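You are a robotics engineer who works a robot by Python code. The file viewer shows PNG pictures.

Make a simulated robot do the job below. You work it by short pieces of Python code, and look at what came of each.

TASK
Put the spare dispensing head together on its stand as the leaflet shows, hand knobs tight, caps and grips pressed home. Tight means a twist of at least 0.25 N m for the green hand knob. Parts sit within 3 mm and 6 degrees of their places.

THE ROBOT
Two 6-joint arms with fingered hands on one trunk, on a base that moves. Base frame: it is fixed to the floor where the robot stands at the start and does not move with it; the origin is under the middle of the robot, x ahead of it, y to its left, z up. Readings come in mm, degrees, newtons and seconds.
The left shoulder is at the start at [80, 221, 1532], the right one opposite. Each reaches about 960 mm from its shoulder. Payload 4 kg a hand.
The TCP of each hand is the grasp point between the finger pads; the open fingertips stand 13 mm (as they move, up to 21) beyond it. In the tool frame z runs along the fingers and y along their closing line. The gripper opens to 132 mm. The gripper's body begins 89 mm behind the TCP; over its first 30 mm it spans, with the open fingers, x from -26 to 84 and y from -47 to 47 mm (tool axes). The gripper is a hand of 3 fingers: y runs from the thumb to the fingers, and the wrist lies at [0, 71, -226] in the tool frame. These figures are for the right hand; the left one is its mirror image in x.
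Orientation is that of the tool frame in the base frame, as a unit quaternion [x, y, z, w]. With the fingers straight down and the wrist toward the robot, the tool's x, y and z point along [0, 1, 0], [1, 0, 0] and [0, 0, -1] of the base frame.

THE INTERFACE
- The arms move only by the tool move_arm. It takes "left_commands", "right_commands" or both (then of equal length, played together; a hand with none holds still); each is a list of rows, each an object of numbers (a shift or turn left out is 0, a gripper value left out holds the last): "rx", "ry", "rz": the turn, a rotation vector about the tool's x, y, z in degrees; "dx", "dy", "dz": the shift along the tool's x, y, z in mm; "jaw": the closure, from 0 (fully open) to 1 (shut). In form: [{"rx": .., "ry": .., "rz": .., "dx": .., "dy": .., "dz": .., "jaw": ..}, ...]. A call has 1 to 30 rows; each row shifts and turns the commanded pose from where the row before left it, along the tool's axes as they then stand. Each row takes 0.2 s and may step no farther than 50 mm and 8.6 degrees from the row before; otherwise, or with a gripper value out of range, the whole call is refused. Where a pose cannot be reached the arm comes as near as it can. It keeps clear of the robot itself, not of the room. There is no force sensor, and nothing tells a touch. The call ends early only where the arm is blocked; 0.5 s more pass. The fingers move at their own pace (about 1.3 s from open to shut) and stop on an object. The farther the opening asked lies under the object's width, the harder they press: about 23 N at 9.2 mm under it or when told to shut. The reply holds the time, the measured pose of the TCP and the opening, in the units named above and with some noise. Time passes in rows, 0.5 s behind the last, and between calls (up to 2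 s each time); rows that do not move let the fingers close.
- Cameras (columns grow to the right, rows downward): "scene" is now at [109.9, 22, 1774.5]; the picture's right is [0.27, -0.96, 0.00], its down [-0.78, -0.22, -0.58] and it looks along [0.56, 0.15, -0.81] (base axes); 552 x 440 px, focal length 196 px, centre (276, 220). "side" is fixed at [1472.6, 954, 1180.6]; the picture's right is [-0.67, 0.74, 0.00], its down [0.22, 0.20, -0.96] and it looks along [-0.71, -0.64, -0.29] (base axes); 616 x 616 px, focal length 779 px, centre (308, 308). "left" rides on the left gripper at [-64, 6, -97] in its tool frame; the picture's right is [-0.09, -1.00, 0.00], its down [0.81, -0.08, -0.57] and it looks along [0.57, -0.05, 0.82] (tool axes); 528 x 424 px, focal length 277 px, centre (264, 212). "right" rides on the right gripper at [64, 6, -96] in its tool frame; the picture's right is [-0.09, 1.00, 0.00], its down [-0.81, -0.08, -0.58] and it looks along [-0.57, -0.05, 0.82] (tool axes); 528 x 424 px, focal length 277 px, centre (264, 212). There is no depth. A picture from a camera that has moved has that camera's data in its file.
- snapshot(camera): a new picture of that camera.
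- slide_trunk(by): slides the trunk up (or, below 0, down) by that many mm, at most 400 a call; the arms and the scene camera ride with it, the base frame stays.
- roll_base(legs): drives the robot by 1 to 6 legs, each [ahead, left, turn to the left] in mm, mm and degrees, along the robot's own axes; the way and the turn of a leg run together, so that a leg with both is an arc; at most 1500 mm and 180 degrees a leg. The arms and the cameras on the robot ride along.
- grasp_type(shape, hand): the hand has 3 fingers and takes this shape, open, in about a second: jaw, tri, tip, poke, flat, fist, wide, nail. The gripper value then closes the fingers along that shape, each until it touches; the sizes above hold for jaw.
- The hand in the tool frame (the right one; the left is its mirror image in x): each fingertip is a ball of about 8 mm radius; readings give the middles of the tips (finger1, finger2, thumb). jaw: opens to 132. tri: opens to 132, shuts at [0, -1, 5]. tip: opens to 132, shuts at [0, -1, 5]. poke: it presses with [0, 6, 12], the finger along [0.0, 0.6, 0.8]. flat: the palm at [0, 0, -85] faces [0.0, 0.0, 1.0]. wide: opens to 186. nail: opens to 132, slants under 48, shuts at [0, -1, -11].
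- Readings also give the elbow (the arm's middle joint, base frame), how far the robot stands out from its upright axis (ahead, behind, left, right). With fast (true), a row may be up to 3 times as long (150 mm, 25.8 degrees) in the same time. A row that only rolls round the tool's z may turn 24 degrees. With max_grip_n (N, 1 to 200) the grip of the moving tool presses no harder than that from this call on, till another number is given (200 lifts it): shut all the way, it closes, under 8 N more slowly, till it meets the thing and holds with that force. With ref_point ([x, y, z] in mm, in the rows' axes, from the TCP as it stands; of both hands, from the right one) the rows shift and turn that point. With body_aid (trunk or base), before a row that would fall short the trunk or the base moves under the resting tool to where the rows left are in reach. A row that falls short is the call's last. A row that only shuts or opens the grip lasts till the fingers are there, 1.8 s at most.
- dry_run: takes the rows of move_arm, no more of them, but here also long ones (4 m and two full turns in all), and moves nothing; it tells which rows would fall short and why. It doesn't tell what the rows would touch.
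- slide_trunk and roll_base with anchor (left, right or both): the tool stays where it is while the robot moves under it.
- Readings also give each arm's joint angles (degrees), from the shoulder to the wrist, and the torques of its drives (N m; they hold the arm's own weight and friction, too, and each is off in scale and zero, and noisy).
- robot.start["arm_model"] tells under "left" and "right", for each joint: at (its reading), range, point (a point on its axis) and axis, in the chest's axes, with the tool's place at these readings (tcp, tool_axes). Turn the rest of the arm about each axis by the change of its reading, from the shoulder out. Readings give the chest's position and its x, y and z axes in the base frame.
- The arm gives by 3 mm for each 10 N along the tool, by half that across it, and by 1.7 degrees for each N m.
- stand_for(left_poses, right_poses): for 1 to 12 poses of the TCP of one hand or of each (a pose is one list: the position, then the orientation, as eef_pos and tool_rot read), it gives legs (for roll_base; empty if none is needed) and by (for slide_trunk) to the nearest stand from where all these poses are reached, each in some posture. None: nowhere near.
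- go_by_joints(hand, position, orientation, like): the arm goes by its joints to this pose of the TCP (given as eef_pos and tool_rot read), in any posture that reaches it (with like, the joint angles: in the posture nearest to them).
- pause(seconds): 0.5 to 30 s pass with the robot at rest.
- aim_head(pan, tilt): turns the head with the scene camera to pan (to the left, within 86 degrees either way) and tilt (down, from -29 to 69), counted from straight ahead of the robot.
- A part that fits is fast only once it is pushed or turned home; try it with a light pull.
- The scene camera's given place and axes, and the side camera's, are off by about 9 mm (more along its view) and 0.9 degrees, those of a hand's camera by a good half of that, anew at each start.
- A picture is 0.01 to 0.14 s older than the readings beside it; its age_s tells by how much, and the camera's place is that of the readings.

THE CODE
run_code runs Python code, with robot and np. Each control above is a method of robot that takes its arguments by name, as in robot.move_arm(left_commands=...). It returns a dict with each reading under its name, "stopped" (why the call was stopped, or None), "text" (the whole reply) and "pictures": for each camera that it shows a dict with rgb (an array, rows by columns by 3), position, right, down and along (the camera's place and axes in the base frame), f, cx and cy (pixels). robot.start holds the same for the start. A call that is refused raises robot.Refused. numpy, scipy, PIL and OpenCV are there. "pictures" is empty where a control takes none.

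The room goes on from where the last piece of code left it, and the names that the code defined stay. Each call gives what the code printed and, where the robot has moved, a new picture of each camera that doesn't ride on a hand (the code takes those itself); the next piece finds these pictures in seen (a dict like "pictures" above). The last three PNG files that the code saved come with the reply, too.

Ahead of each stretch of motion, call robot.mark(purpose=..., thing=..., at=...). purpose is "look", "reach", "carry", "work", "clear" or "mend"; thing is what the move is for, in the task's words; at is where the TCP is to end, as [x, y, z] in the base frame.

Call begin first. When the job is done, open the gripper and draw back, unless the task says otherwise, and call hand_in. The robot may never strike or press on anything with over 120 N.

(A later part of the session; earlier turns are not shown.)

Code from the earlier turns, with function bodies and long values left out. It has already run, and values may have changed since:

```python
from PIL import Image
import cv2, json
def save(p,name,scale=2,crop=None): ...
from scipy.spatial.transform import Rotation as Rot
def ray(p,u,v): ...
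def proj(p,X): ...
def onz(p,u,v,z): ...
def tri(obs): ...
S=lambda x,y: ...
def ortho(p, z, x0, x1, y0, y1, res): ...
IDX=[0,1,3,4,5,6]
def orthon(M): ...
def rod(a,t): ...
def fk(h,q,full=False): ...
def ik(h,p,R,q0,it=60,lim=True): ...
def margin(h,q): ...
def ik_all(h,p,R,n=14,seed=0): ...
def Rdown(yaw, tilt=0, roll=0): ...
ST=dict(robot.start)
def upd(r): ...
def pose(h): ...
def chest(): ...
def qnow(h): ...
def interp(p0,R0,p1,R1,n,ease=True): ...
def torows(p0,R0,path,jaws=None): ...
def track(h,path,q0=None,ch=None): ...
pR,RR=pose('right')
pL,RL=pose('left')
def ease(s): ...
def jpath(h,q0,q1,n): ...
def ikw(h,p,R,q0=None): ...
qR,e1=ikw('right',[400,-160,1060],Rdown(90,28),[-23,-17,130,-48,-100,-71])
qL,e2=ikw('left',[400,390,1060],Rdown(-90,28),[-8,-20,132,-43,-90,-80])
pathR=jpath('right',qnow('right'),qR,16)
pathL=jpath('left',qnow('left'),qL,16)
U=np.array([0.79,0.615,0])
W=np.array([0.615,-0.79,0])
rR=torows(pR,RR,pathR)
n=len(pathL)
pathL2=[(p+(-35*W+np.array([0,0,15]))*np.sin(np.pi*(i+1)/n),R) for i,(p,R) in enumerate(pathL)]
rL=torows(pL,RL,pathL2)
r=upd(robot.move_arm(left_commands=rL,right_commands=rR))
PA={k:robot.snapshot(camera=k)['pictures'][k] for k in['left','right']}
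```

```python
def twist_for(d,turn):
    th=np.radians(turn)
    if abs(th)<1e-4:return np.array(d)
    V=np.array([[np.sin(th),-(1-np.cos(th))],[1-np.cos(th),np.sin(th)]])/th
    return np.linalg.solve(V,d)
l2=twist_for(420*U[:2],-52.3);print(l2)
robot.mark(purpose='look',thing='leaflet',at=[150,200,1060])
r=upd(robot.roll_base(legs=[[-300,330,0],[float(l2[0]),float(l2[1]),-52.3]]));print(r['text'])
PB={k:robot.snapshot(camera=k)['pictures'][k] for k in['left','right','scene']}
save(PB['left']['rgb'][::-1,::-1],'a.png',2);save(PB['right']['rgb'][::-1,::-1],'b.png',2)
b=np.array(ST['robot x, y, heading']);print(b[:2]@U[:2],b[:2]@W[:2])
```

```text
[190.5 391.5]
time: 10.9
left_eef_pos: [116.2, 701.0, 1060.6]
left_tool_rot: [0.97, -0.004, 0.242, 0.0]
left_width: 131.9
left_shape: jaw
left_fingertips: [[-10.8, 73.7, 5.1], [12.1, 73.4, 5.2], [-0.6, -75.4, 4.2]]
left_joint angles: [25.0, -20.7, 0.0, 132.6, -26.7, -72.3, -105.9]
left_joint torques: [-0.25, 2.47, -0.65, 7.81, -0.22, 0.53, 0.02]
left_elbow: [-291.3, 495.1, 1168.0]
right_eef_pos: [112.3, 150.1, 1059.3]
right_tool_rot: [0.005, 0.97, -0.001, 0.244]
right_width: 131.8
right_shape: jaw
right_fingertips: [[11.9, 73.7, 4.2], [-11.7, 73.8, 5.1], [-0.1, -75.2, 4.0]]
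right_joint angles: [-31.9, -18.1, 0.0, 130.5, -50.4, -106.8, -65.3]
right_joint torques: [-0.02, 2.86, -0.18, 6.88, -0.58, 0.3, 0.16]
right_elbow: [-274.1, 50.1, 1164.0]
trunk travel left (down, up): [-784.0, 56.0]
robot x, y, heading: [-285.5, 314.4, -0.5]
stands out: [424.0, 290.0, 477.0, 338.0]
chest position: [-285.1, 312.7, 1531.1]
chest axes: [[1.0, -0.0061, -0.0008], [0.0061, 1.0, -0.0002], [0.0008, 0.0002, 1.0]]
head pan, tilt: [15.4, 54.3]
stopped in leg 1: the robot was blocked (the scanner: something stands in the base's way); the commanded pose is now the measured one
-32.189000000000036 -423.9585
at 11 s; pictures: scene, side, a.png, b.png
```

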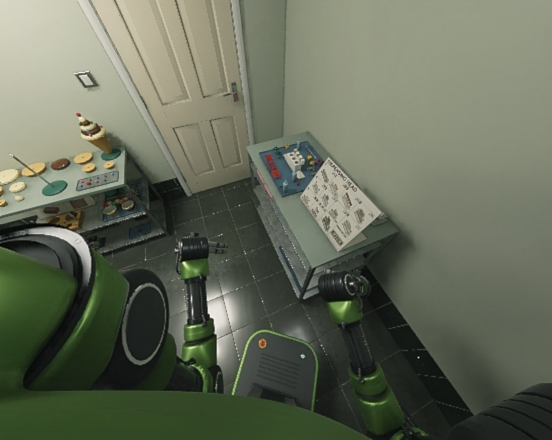

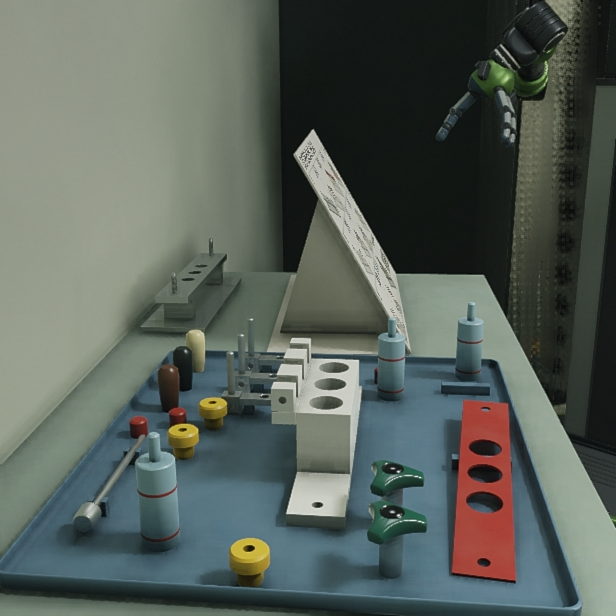

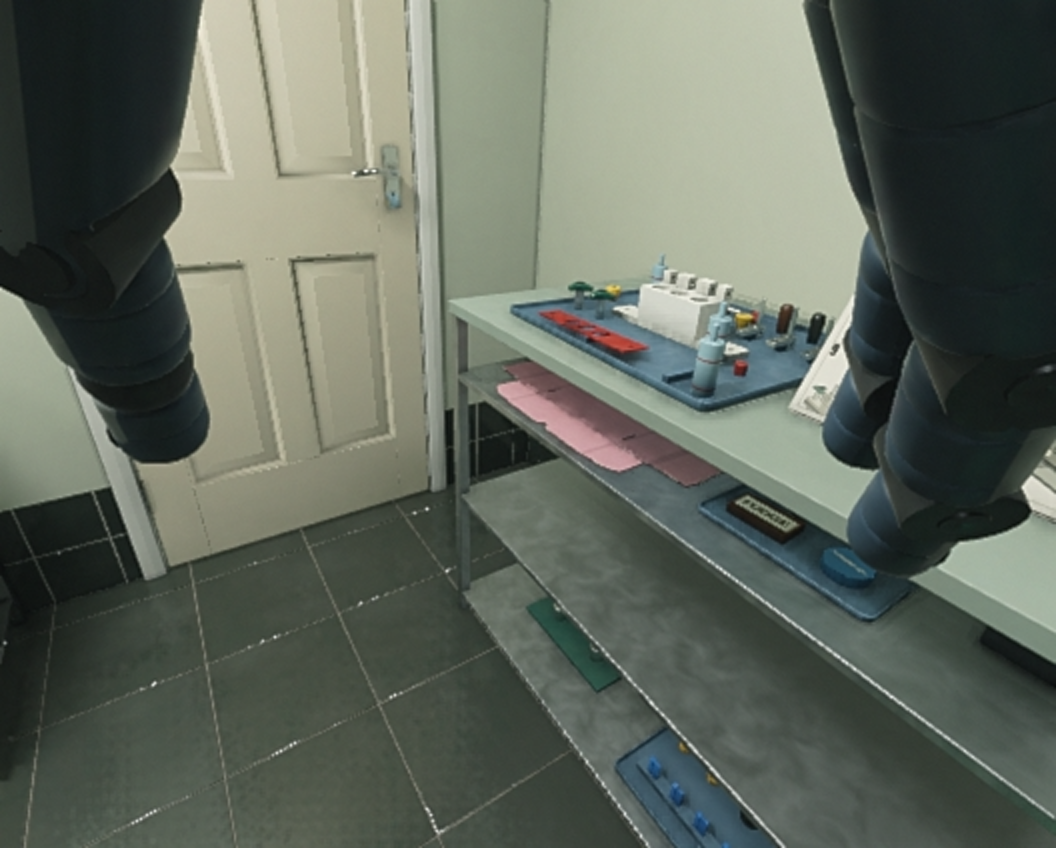

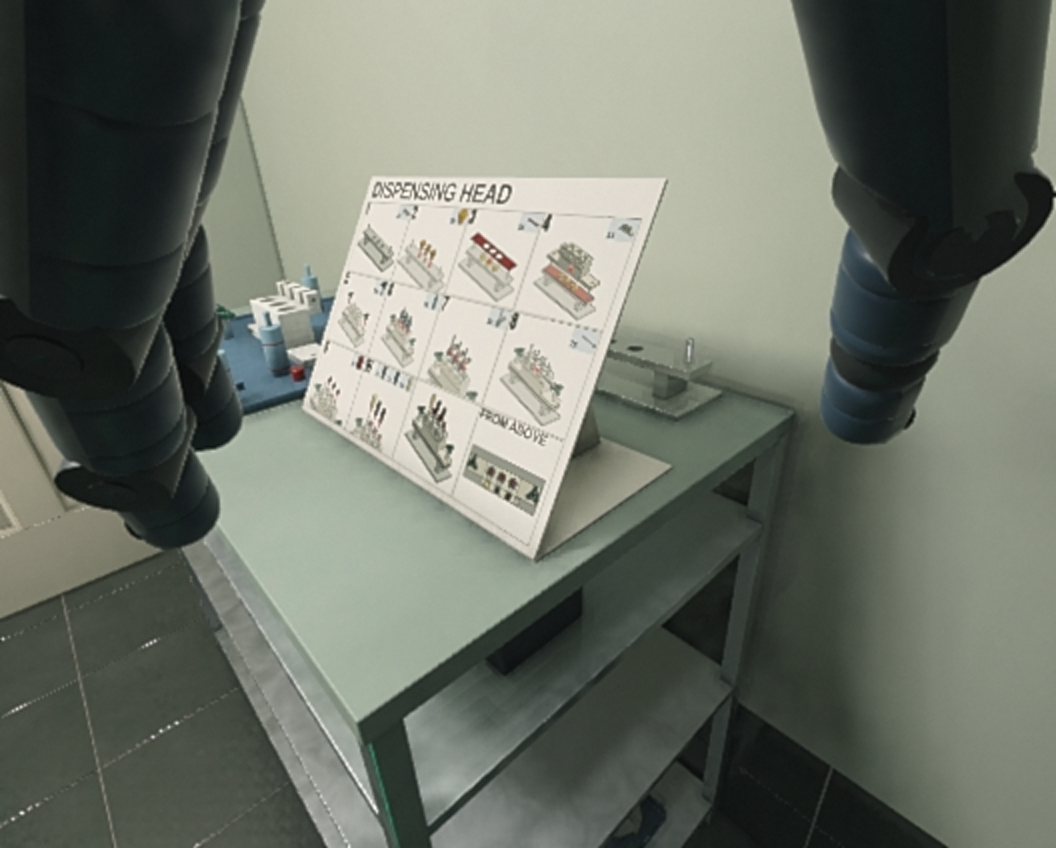

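```python
def base_to(u,w,head):
    b=np.array(ST['robot x, y, heading']);tgt=u*U[:2]/np.linalg.norm(U)+w*W[:2]/np.linalg.norm(W)
    d=rod([0,0,1],-np.radians(b[2]))[:2,:2]@(tgt-b[:2]);l=twist_for(d,head-b[2])
    return [float(l[0]),float(l[1]),float(head-b[2])]
leg=base_to(380,-440,-52.1);print(leg)
r=upd(robot.roll_base(legs=[leg]));print(r['text'])
PC={k:robot.snapshot(camera=k)['pictures'][k] for k in['left','right','scene']}
save(PC['left']['rgb'][::-1,::-1],'a.png',2);save(PC['right']['rgb'][::-1,::-1],'b.png',2)
b=np.array(ST['robot x, y, heading']);print(b[:2]@U[:2],b[:2]@W[:2])
```

```text
[170.1886381673302, 391.3561349458895, -51.6]
time: 13.8
left_eef_pos: [576.6, 498.9, 1061.5]
left_tool_rot: [0.869, -0.431, 0.217, 0.107]
left_width: 131.9
left_shape: jaw
left_fingertips: [[-10.8, 73.7, 5.1], [12.1, 73.4, 5.2], [-0.6, -75.4, 4.2]]
left_joint angles: [25.0, -20.7, 0.0, 132.6, -26.7, -72.4, -105.9]
left_joint torques: [-0.17, 2.91, -0.68, 7.57, -0.31, 0.53, 0.08]
left_elbow: [162.3, 694.7, 1166.4]
right_eef_pos: [140.6, 164.0, 1059.1]
right_tool_rot: [0.431, 0.868, -0.108, 0.22]
right_width: 131.8
right_shape: jaw
right_fingertips: [[11.9, 73.7, 4.2], [-11.7, 73.8, 5.1], [-0.1, -75.2, 4.0]]
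right_joint angles: [-32.0, -18.1, 0.0, 130.5, -50.4, -106.8, -65.3]
right_joint torques: [0.36, 3.15, -0.11, 6.89, -0.51, 0.39, 0.15]
right_elbow: [-173.8, 408.0, 1163.6]
trunk travel left (down, up): [-784.0, 56.0]
robot x, y, heading: [25.4, 577.3, -52.6]
stands out: [423.0, 290.0, 476.0, 340.0]
chest position: [24.0, 579.2, 1531.5]
chest axes: [[0.6089, -0.7932, 0.0003], [0.7932, 0.6089, 0.0014], [-0.0013, -0.0006, 1.0]]
head pan, tilt: [15.4, 54.3]
375.10549999999995 -440.44599999999997
at 14 s; pictures: scene, side, a.png, b.png
```

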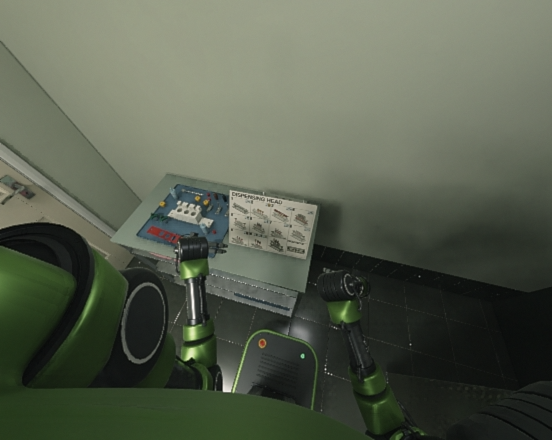

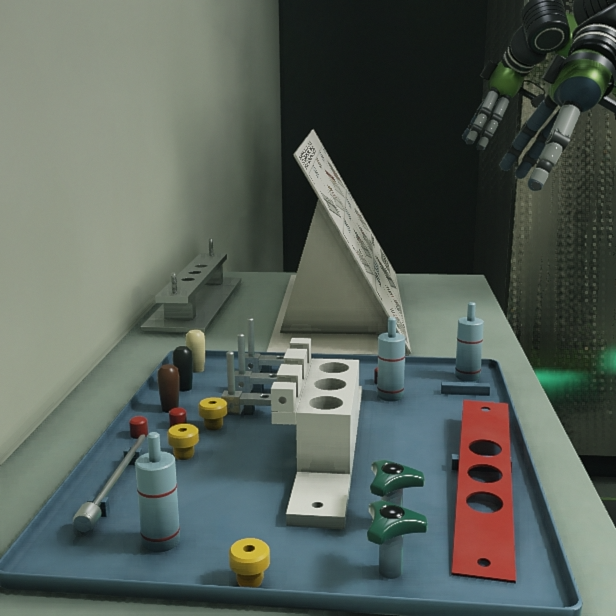

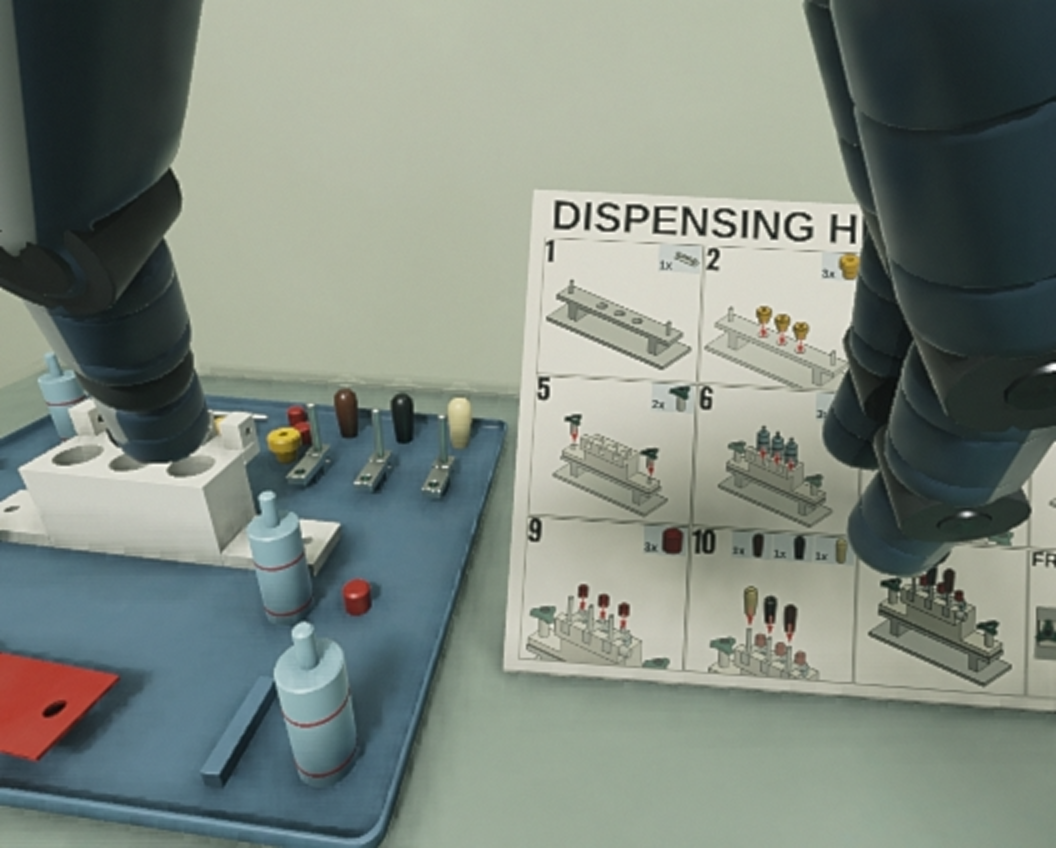

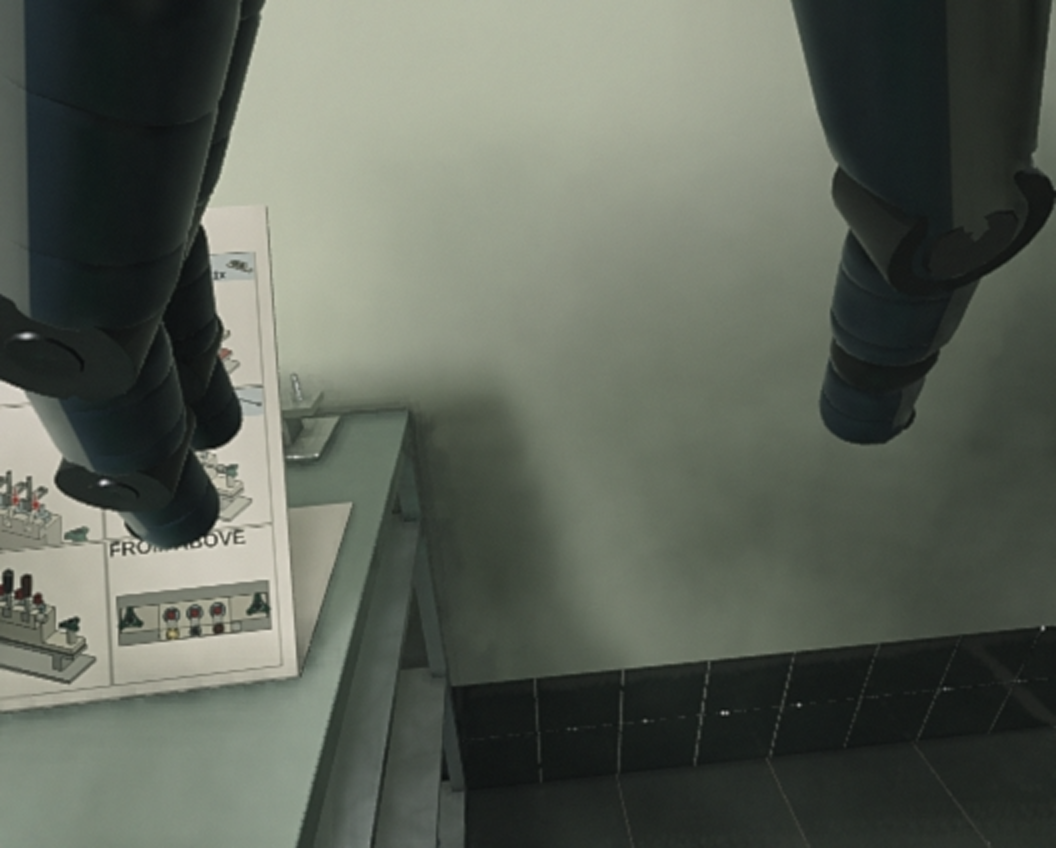

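```python
leg=base_to(700,-375,-52.1);print(leg)
robot.mark(purpose='look',thing='leaflet',at=[440,310,1060])
r=upd(robot.roll_base(legs=[leg]));print(r['text'])
def snap(k,n=1):
    ps=[robot.snapshot(camera=k)['pictures'][k] for i in range(n)]
    p=dict(ps[-1]);p['rgb']=np.round(np.mean([x['rgb'].astype(float) for x in ps],0)).astype(np.uint8)
    for key in['position','right','down','along']:p[key]=np.mean([x[key] for x in ps],0)
    return p
PD={k:snap(k,4) for k in['left','right','scene','side']}
save(PD['left']['rgb'][::-1,::-1],'a.png',2.5);save(PD['right']['rgb'][::-1,::-1],'b.png',3)
b=np.array(ST['robot x, y, heading']);print(b[:2]@U[:2],b[:2]@W[:2])
```

```text
[63.514484835864295, 325.6111575336387, 0.5]
time: 16.2
left_eef_pos: [873.7, 648.4, 1060.4]
left_tool_rot: [0.87, -0.43, 0.217, 0.106]
left_width: 131.9
left_shape: jaw
left_fingertips: [[-10.8, 73.7, 5.1], [12.1, 73.4, 5.2], [-0.6, -75.4, 4.2]]
left_joint angles: [25.0, -20.7, 0.0, 132.6, -26.7, -72.4, -105.9]
left_joint torques: [-0.22, 2.98, -0.62, 7.62, -0.2, 0.6, 0.01]
left_elbow: [459.9, 844.7, 1164.7]
right_eef_pos: [439.1, 312.8, 1059.5]
right_tool_rot: [0.431, 0.869, -0.108, 0.22]
right_width: 131.8
right_shape: jaw
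right_fingertips: [[11.9, 73.7, 4.2], [-11.7, 73.8, 5.1], [-0.1, -75.2, 4.0]]
right_joint angles: [-31.9, -18.1, 0.0, 130.5, -50.4, -106.8, -65.3]
right_joint torques: [-0.13, 3.27, 0.02, 6.81, -0.64, 0.27, 0.21]
right_elbow: [122.9, 558.4, 1161.9]
trunk travel left (down, up): [-784.0, 56.0]
robot x, y, heading: [324.9, 727.5, -52.7]
stands out: [424.0, 290.0, 475.0, 341.0]
chest position: [320.5, 724.6, 1531.7]
chest axes: [[0.6103, -0.7922, -0.0004], [0.7922, 0.6103, 0.0021], [-0.0014, -0.0016, 1.0]]
head pan, tilt: [15.4, 54.3]
704.0835 -374.91150000000005
at 16 s; pictures: scene, side, a.png, b.png
```

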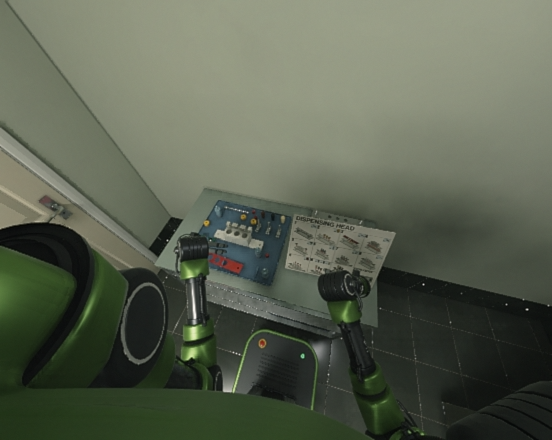

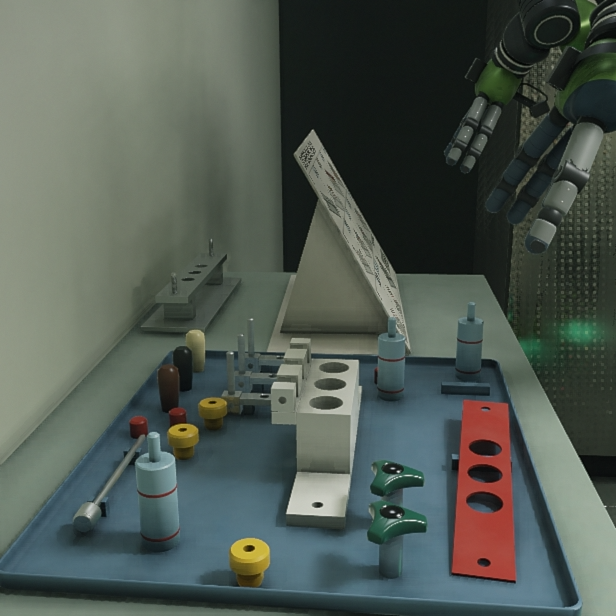

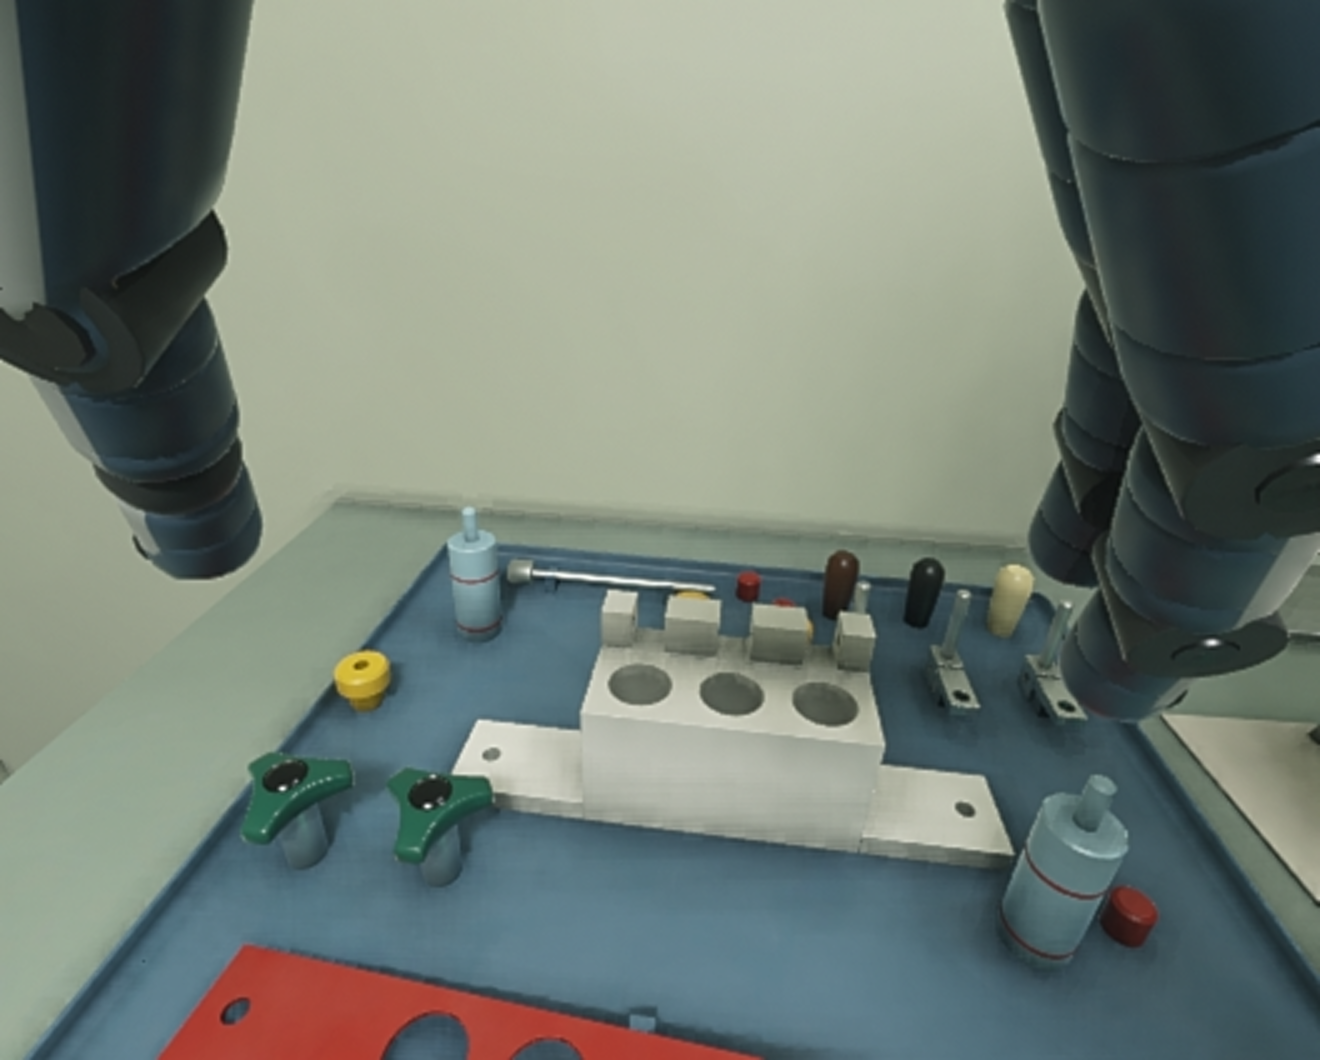

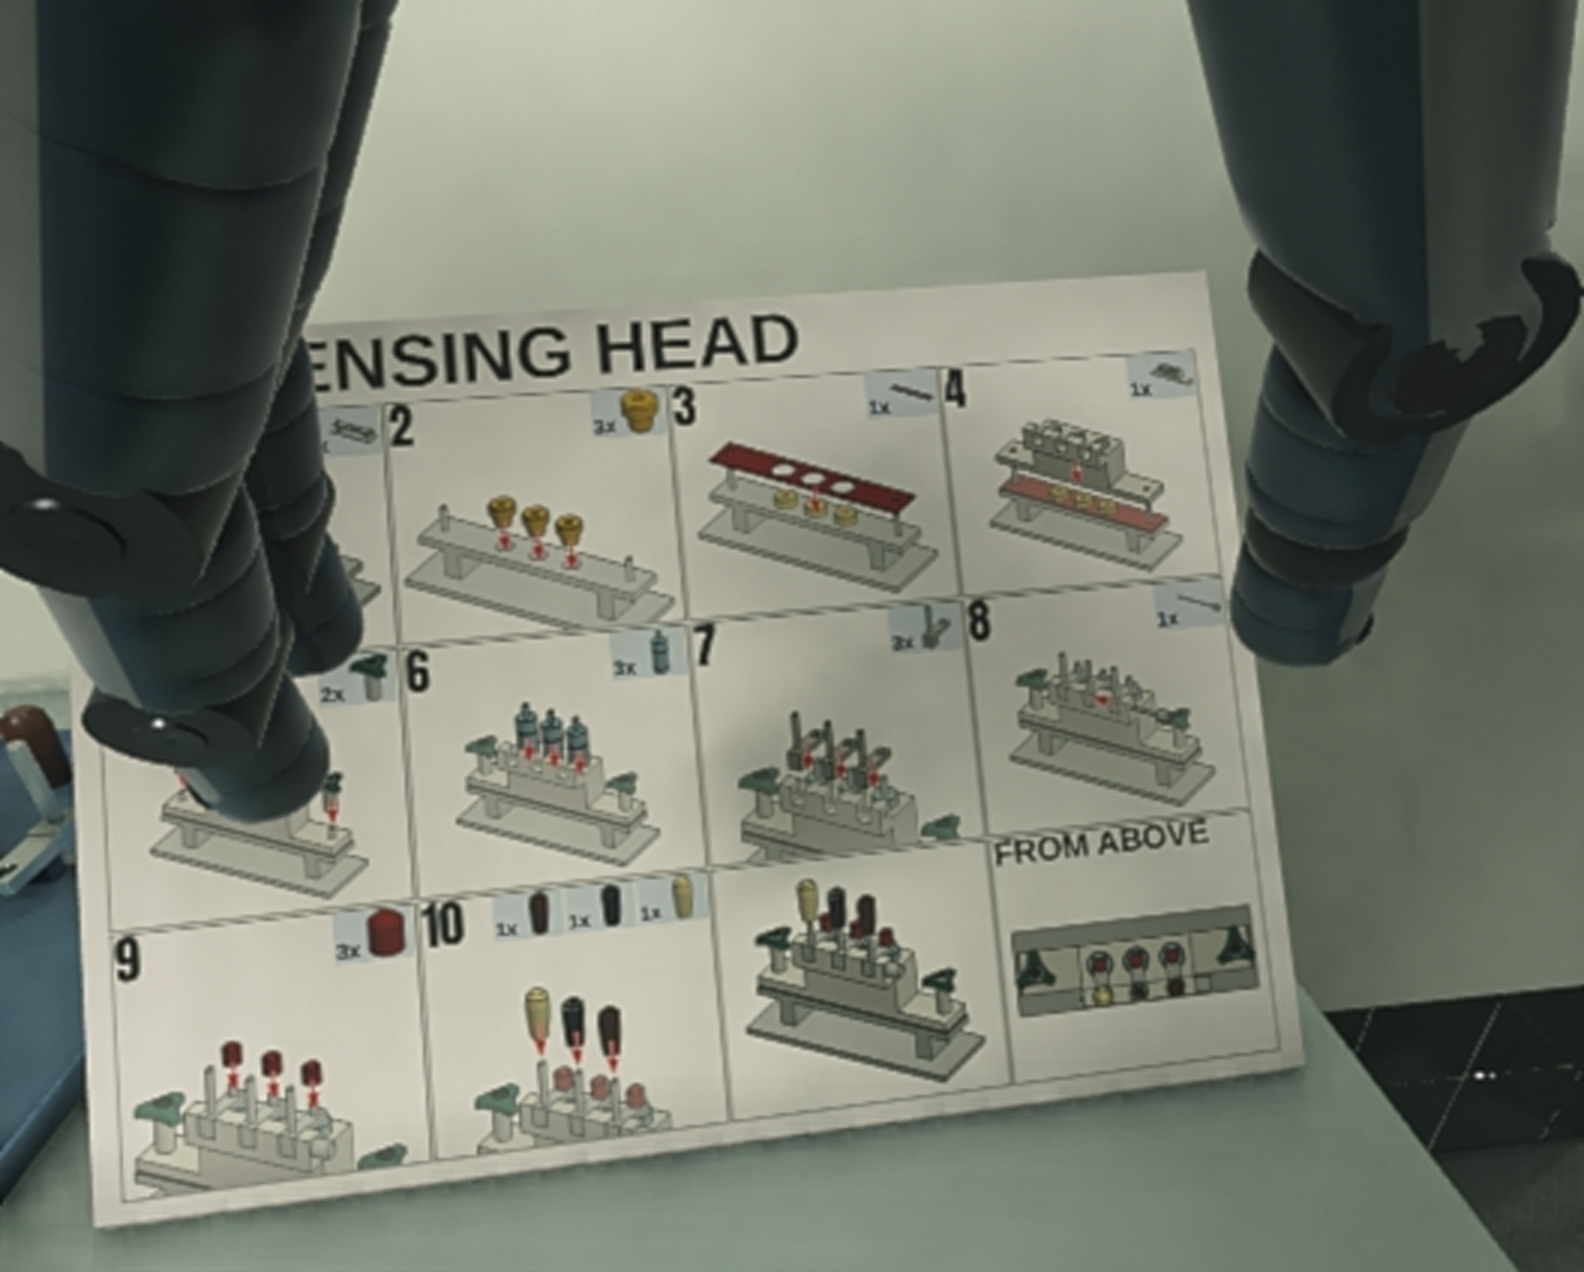

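```python
im=snap('right',12)['rgb'][::-1,::-1].astype(np.float32)
g=cv2.GaussianBlur(im,(0,0),1.0);im2=np.clip((im+1.0*(im-g))*1.35,0,255).astype(np.uint8)
save(im2,'a.png',8,(228,185,428,375))
save(im2,'b.png',8,(30,290,245,410))
save(im2,'c.png',8,(222,115,420,205))
```

```text
at 16 s; pictures: a.png, b.png, c.png
```

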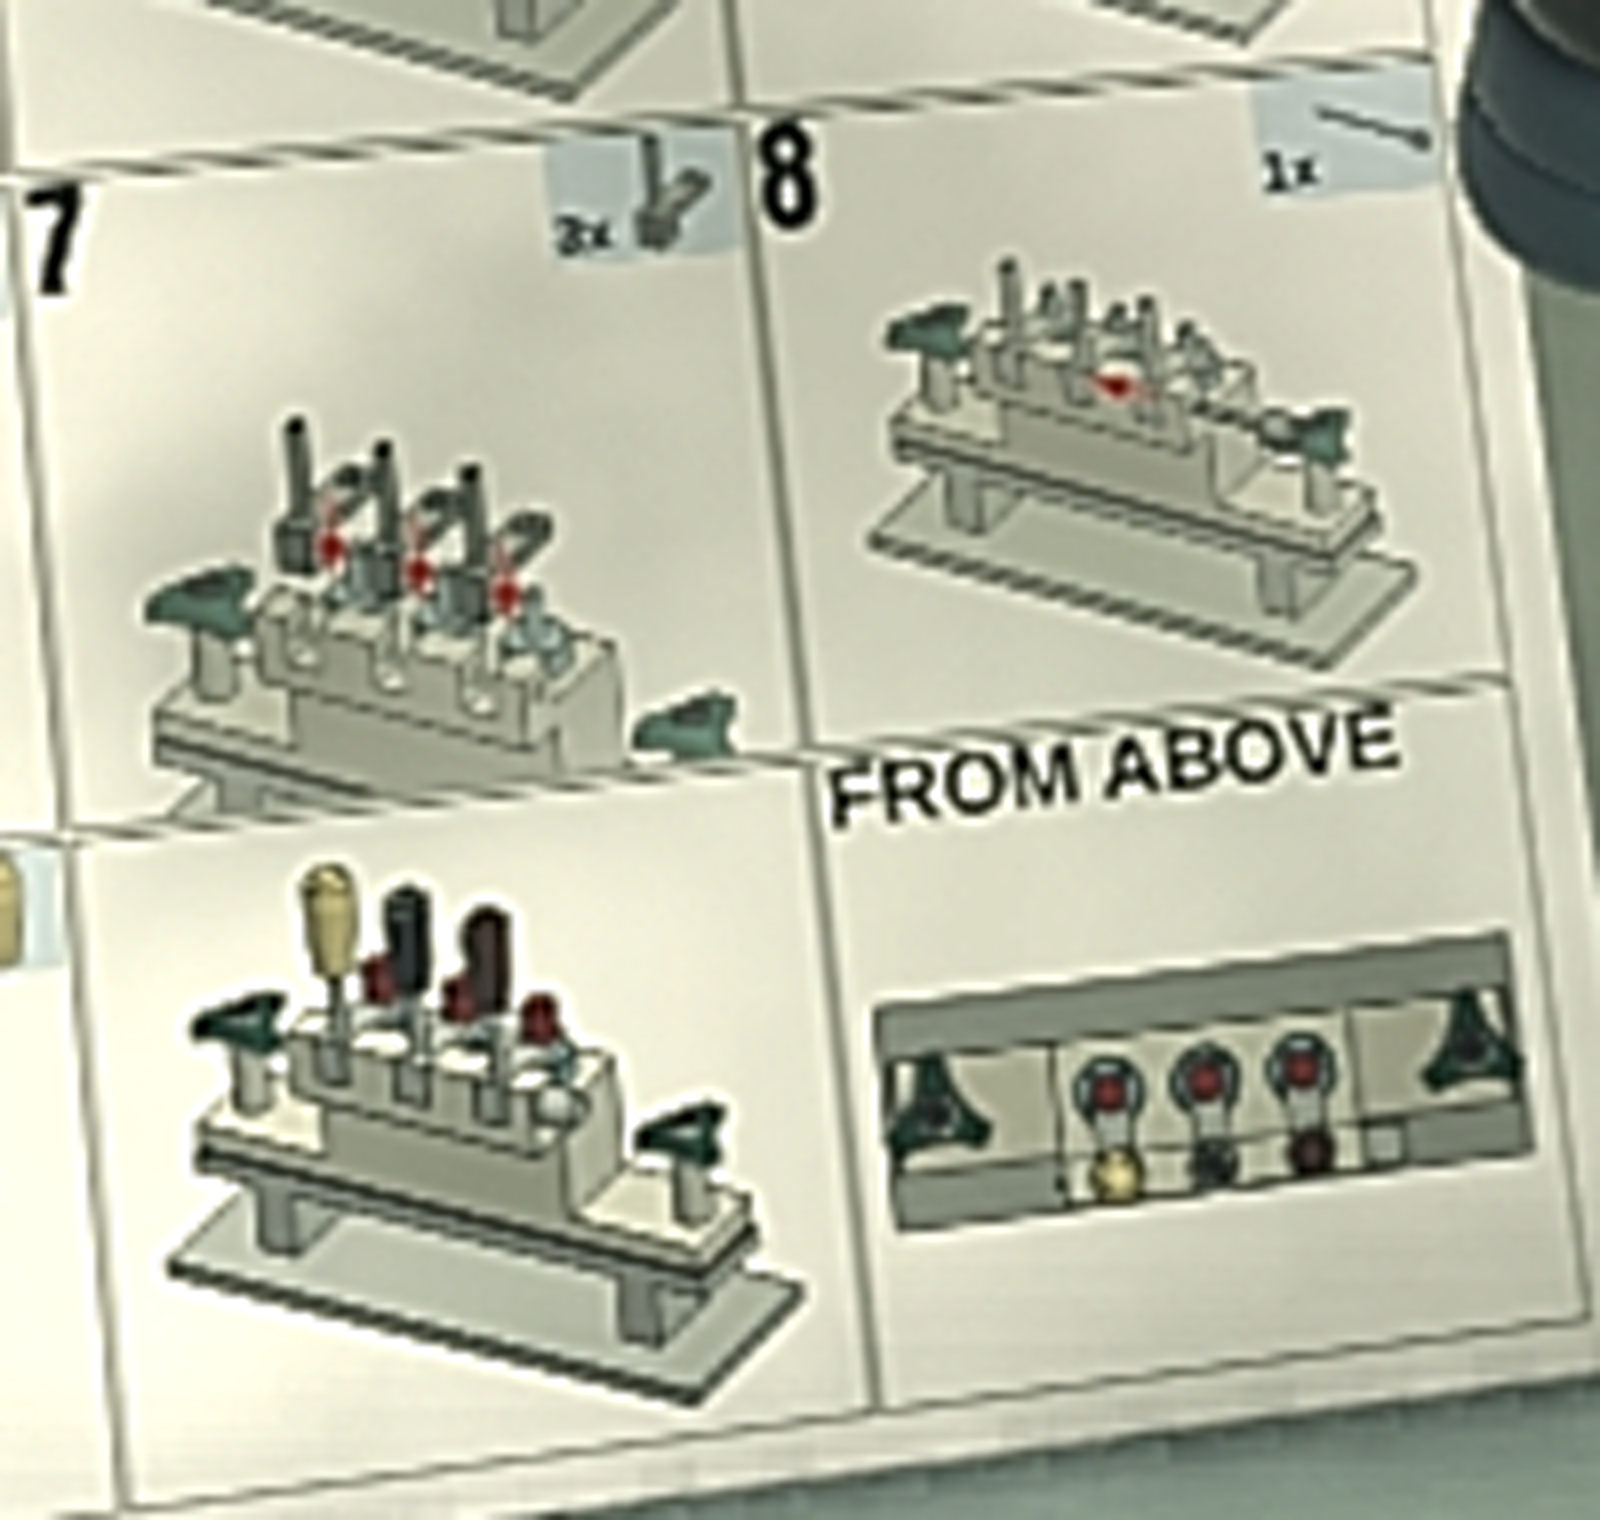

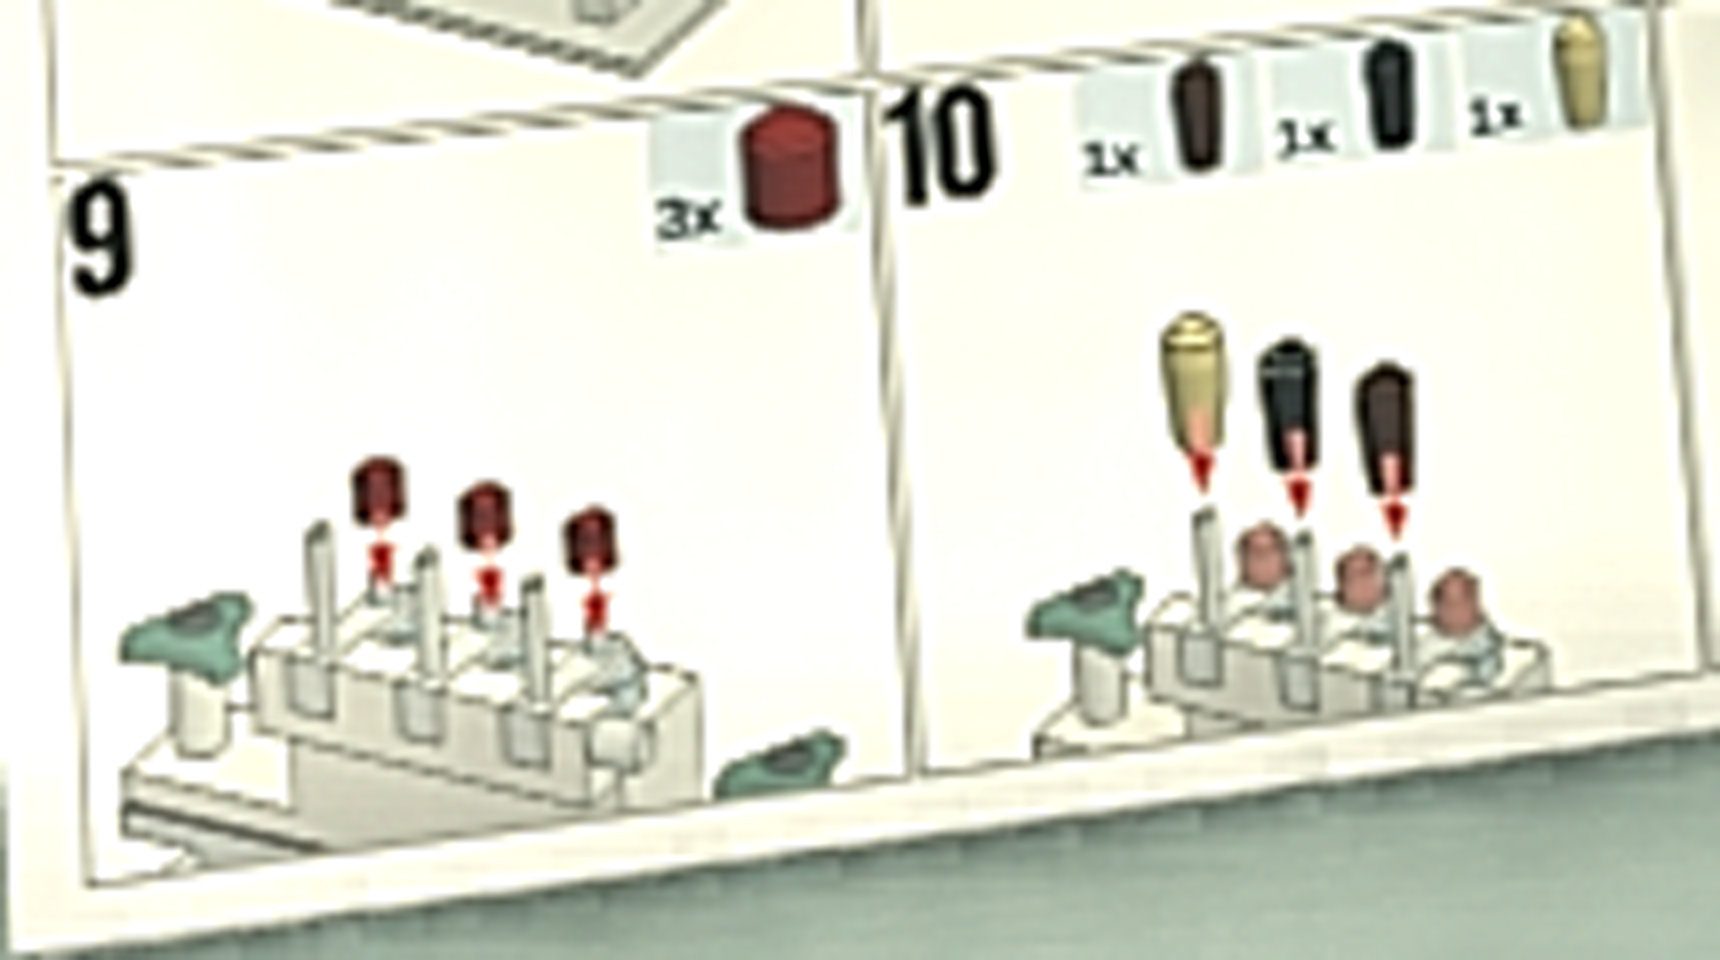

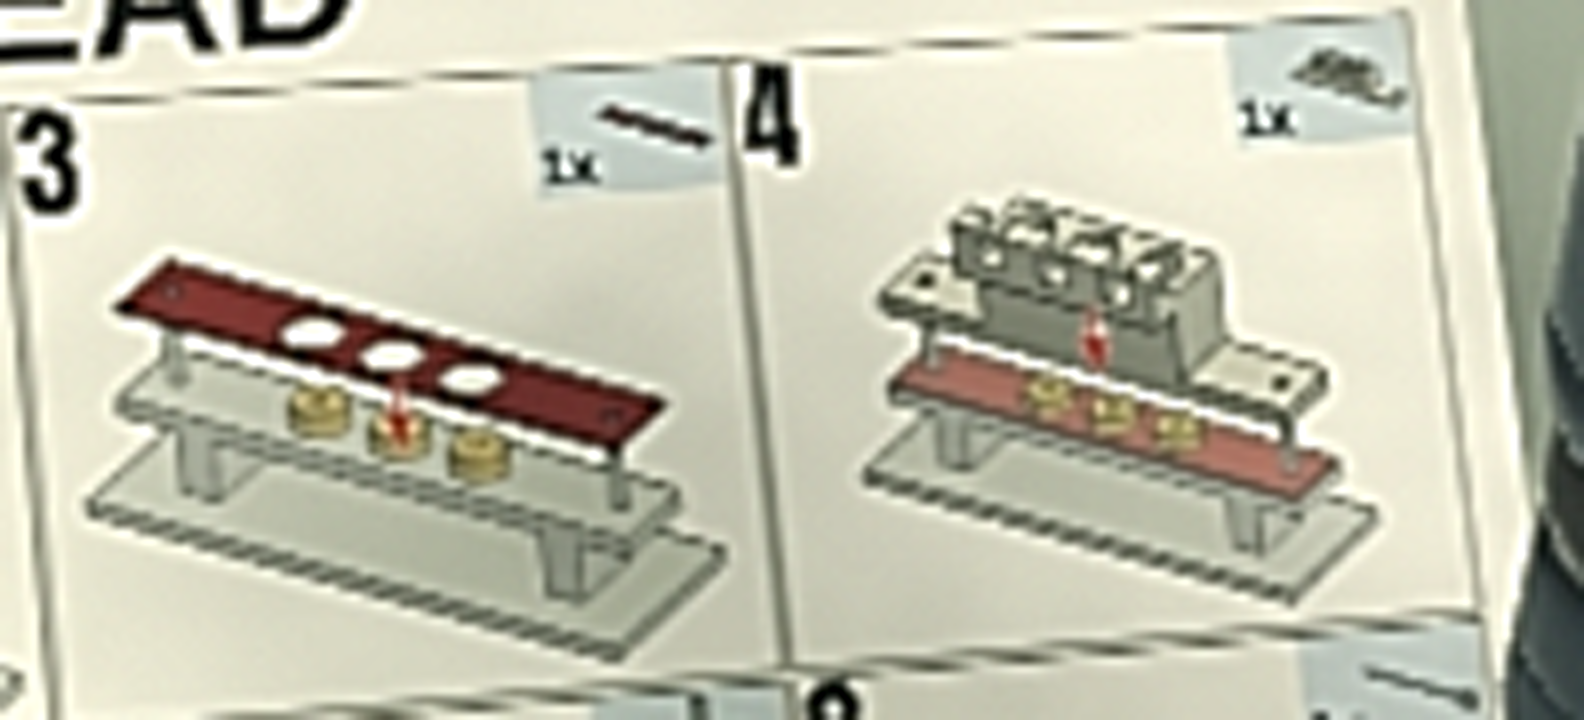

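```python
from PIL import ImageDraw
def tile(p,box,scale,flip=False,gain=1.0,step=10,marks=None):
    x0,y0,x1,y1=box
    im=p['rgb'][y0:y1,x0:x1].astype(np.float32)*gain
    im=np.clip(cv2.resize(im,None,fx=scale,fy=scale,interpolation=cv2.INTER_CUBIC),0,255).astype(np.uint8)
    I=Image.fromarray(im);d=ImageDraw.Draw(I)
    for x in range((x0//step+1)*step,x1,step):
        d.line([((x-x0)*scale,0),((x-x0)*scale,6)],fill=(255,255,0));d.text(((x-x0)*scale-8,7),str(x),fill=(255,255,0))
    for y in range((y0//step+1)*step,y1,step):
        d.line([(0,(y-y0)*scale),(6,(y-y0)*scale)],fill=(255,255,0));d.text((8,(y-y0)*scale-5),str(y),fill=(255,255,0))
    if marks is not None:
        for m in marks:
            m=np.atleast_2d(m);q=[((u-x0)*scale,(v-y0)*scale) for u,v in m]
            if len(q)==1:
                a,b=q[0];d.line([(a-5,b),(a+5,b)],fill=(255,0,255));d.line([(a,b-5),(a,b+5)],fill=(255,0,255))
            else:d.line(q,fill=(255,0,255))
    return I
a=[robot.snapshot(camera='right')['pictures']['right'] for i in range(4)]
for x in a:print(np.round(x['position'],2).tolist(),x['along'].tolist(),x['age_s'])
tile(PA['right'],(280,90,430,240),8).save('a.png')
tile(PD['side'],(130,225,260,345),9,gain=1.5).save('b.png')
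tile(PB['right'],(120,190,240,280),9).save('c.png')
```

```text
[381.2, 397.5, 1114.5] [0.4999, -0.7397, -0.4505] 0.049
[381.2, 397.5, 1114.5] [0.4999, -0.7397, -0.4505] 0.049
[381.2, 397.5, 1114.5] [0.4999, -0.7397, -0.4505] 0.049
[381.2, 397.5, 1114.5] [0.4999, -0.7397, -0.4505] 0.049
at 16 s; pictures: a.png, b.png, c.png
```

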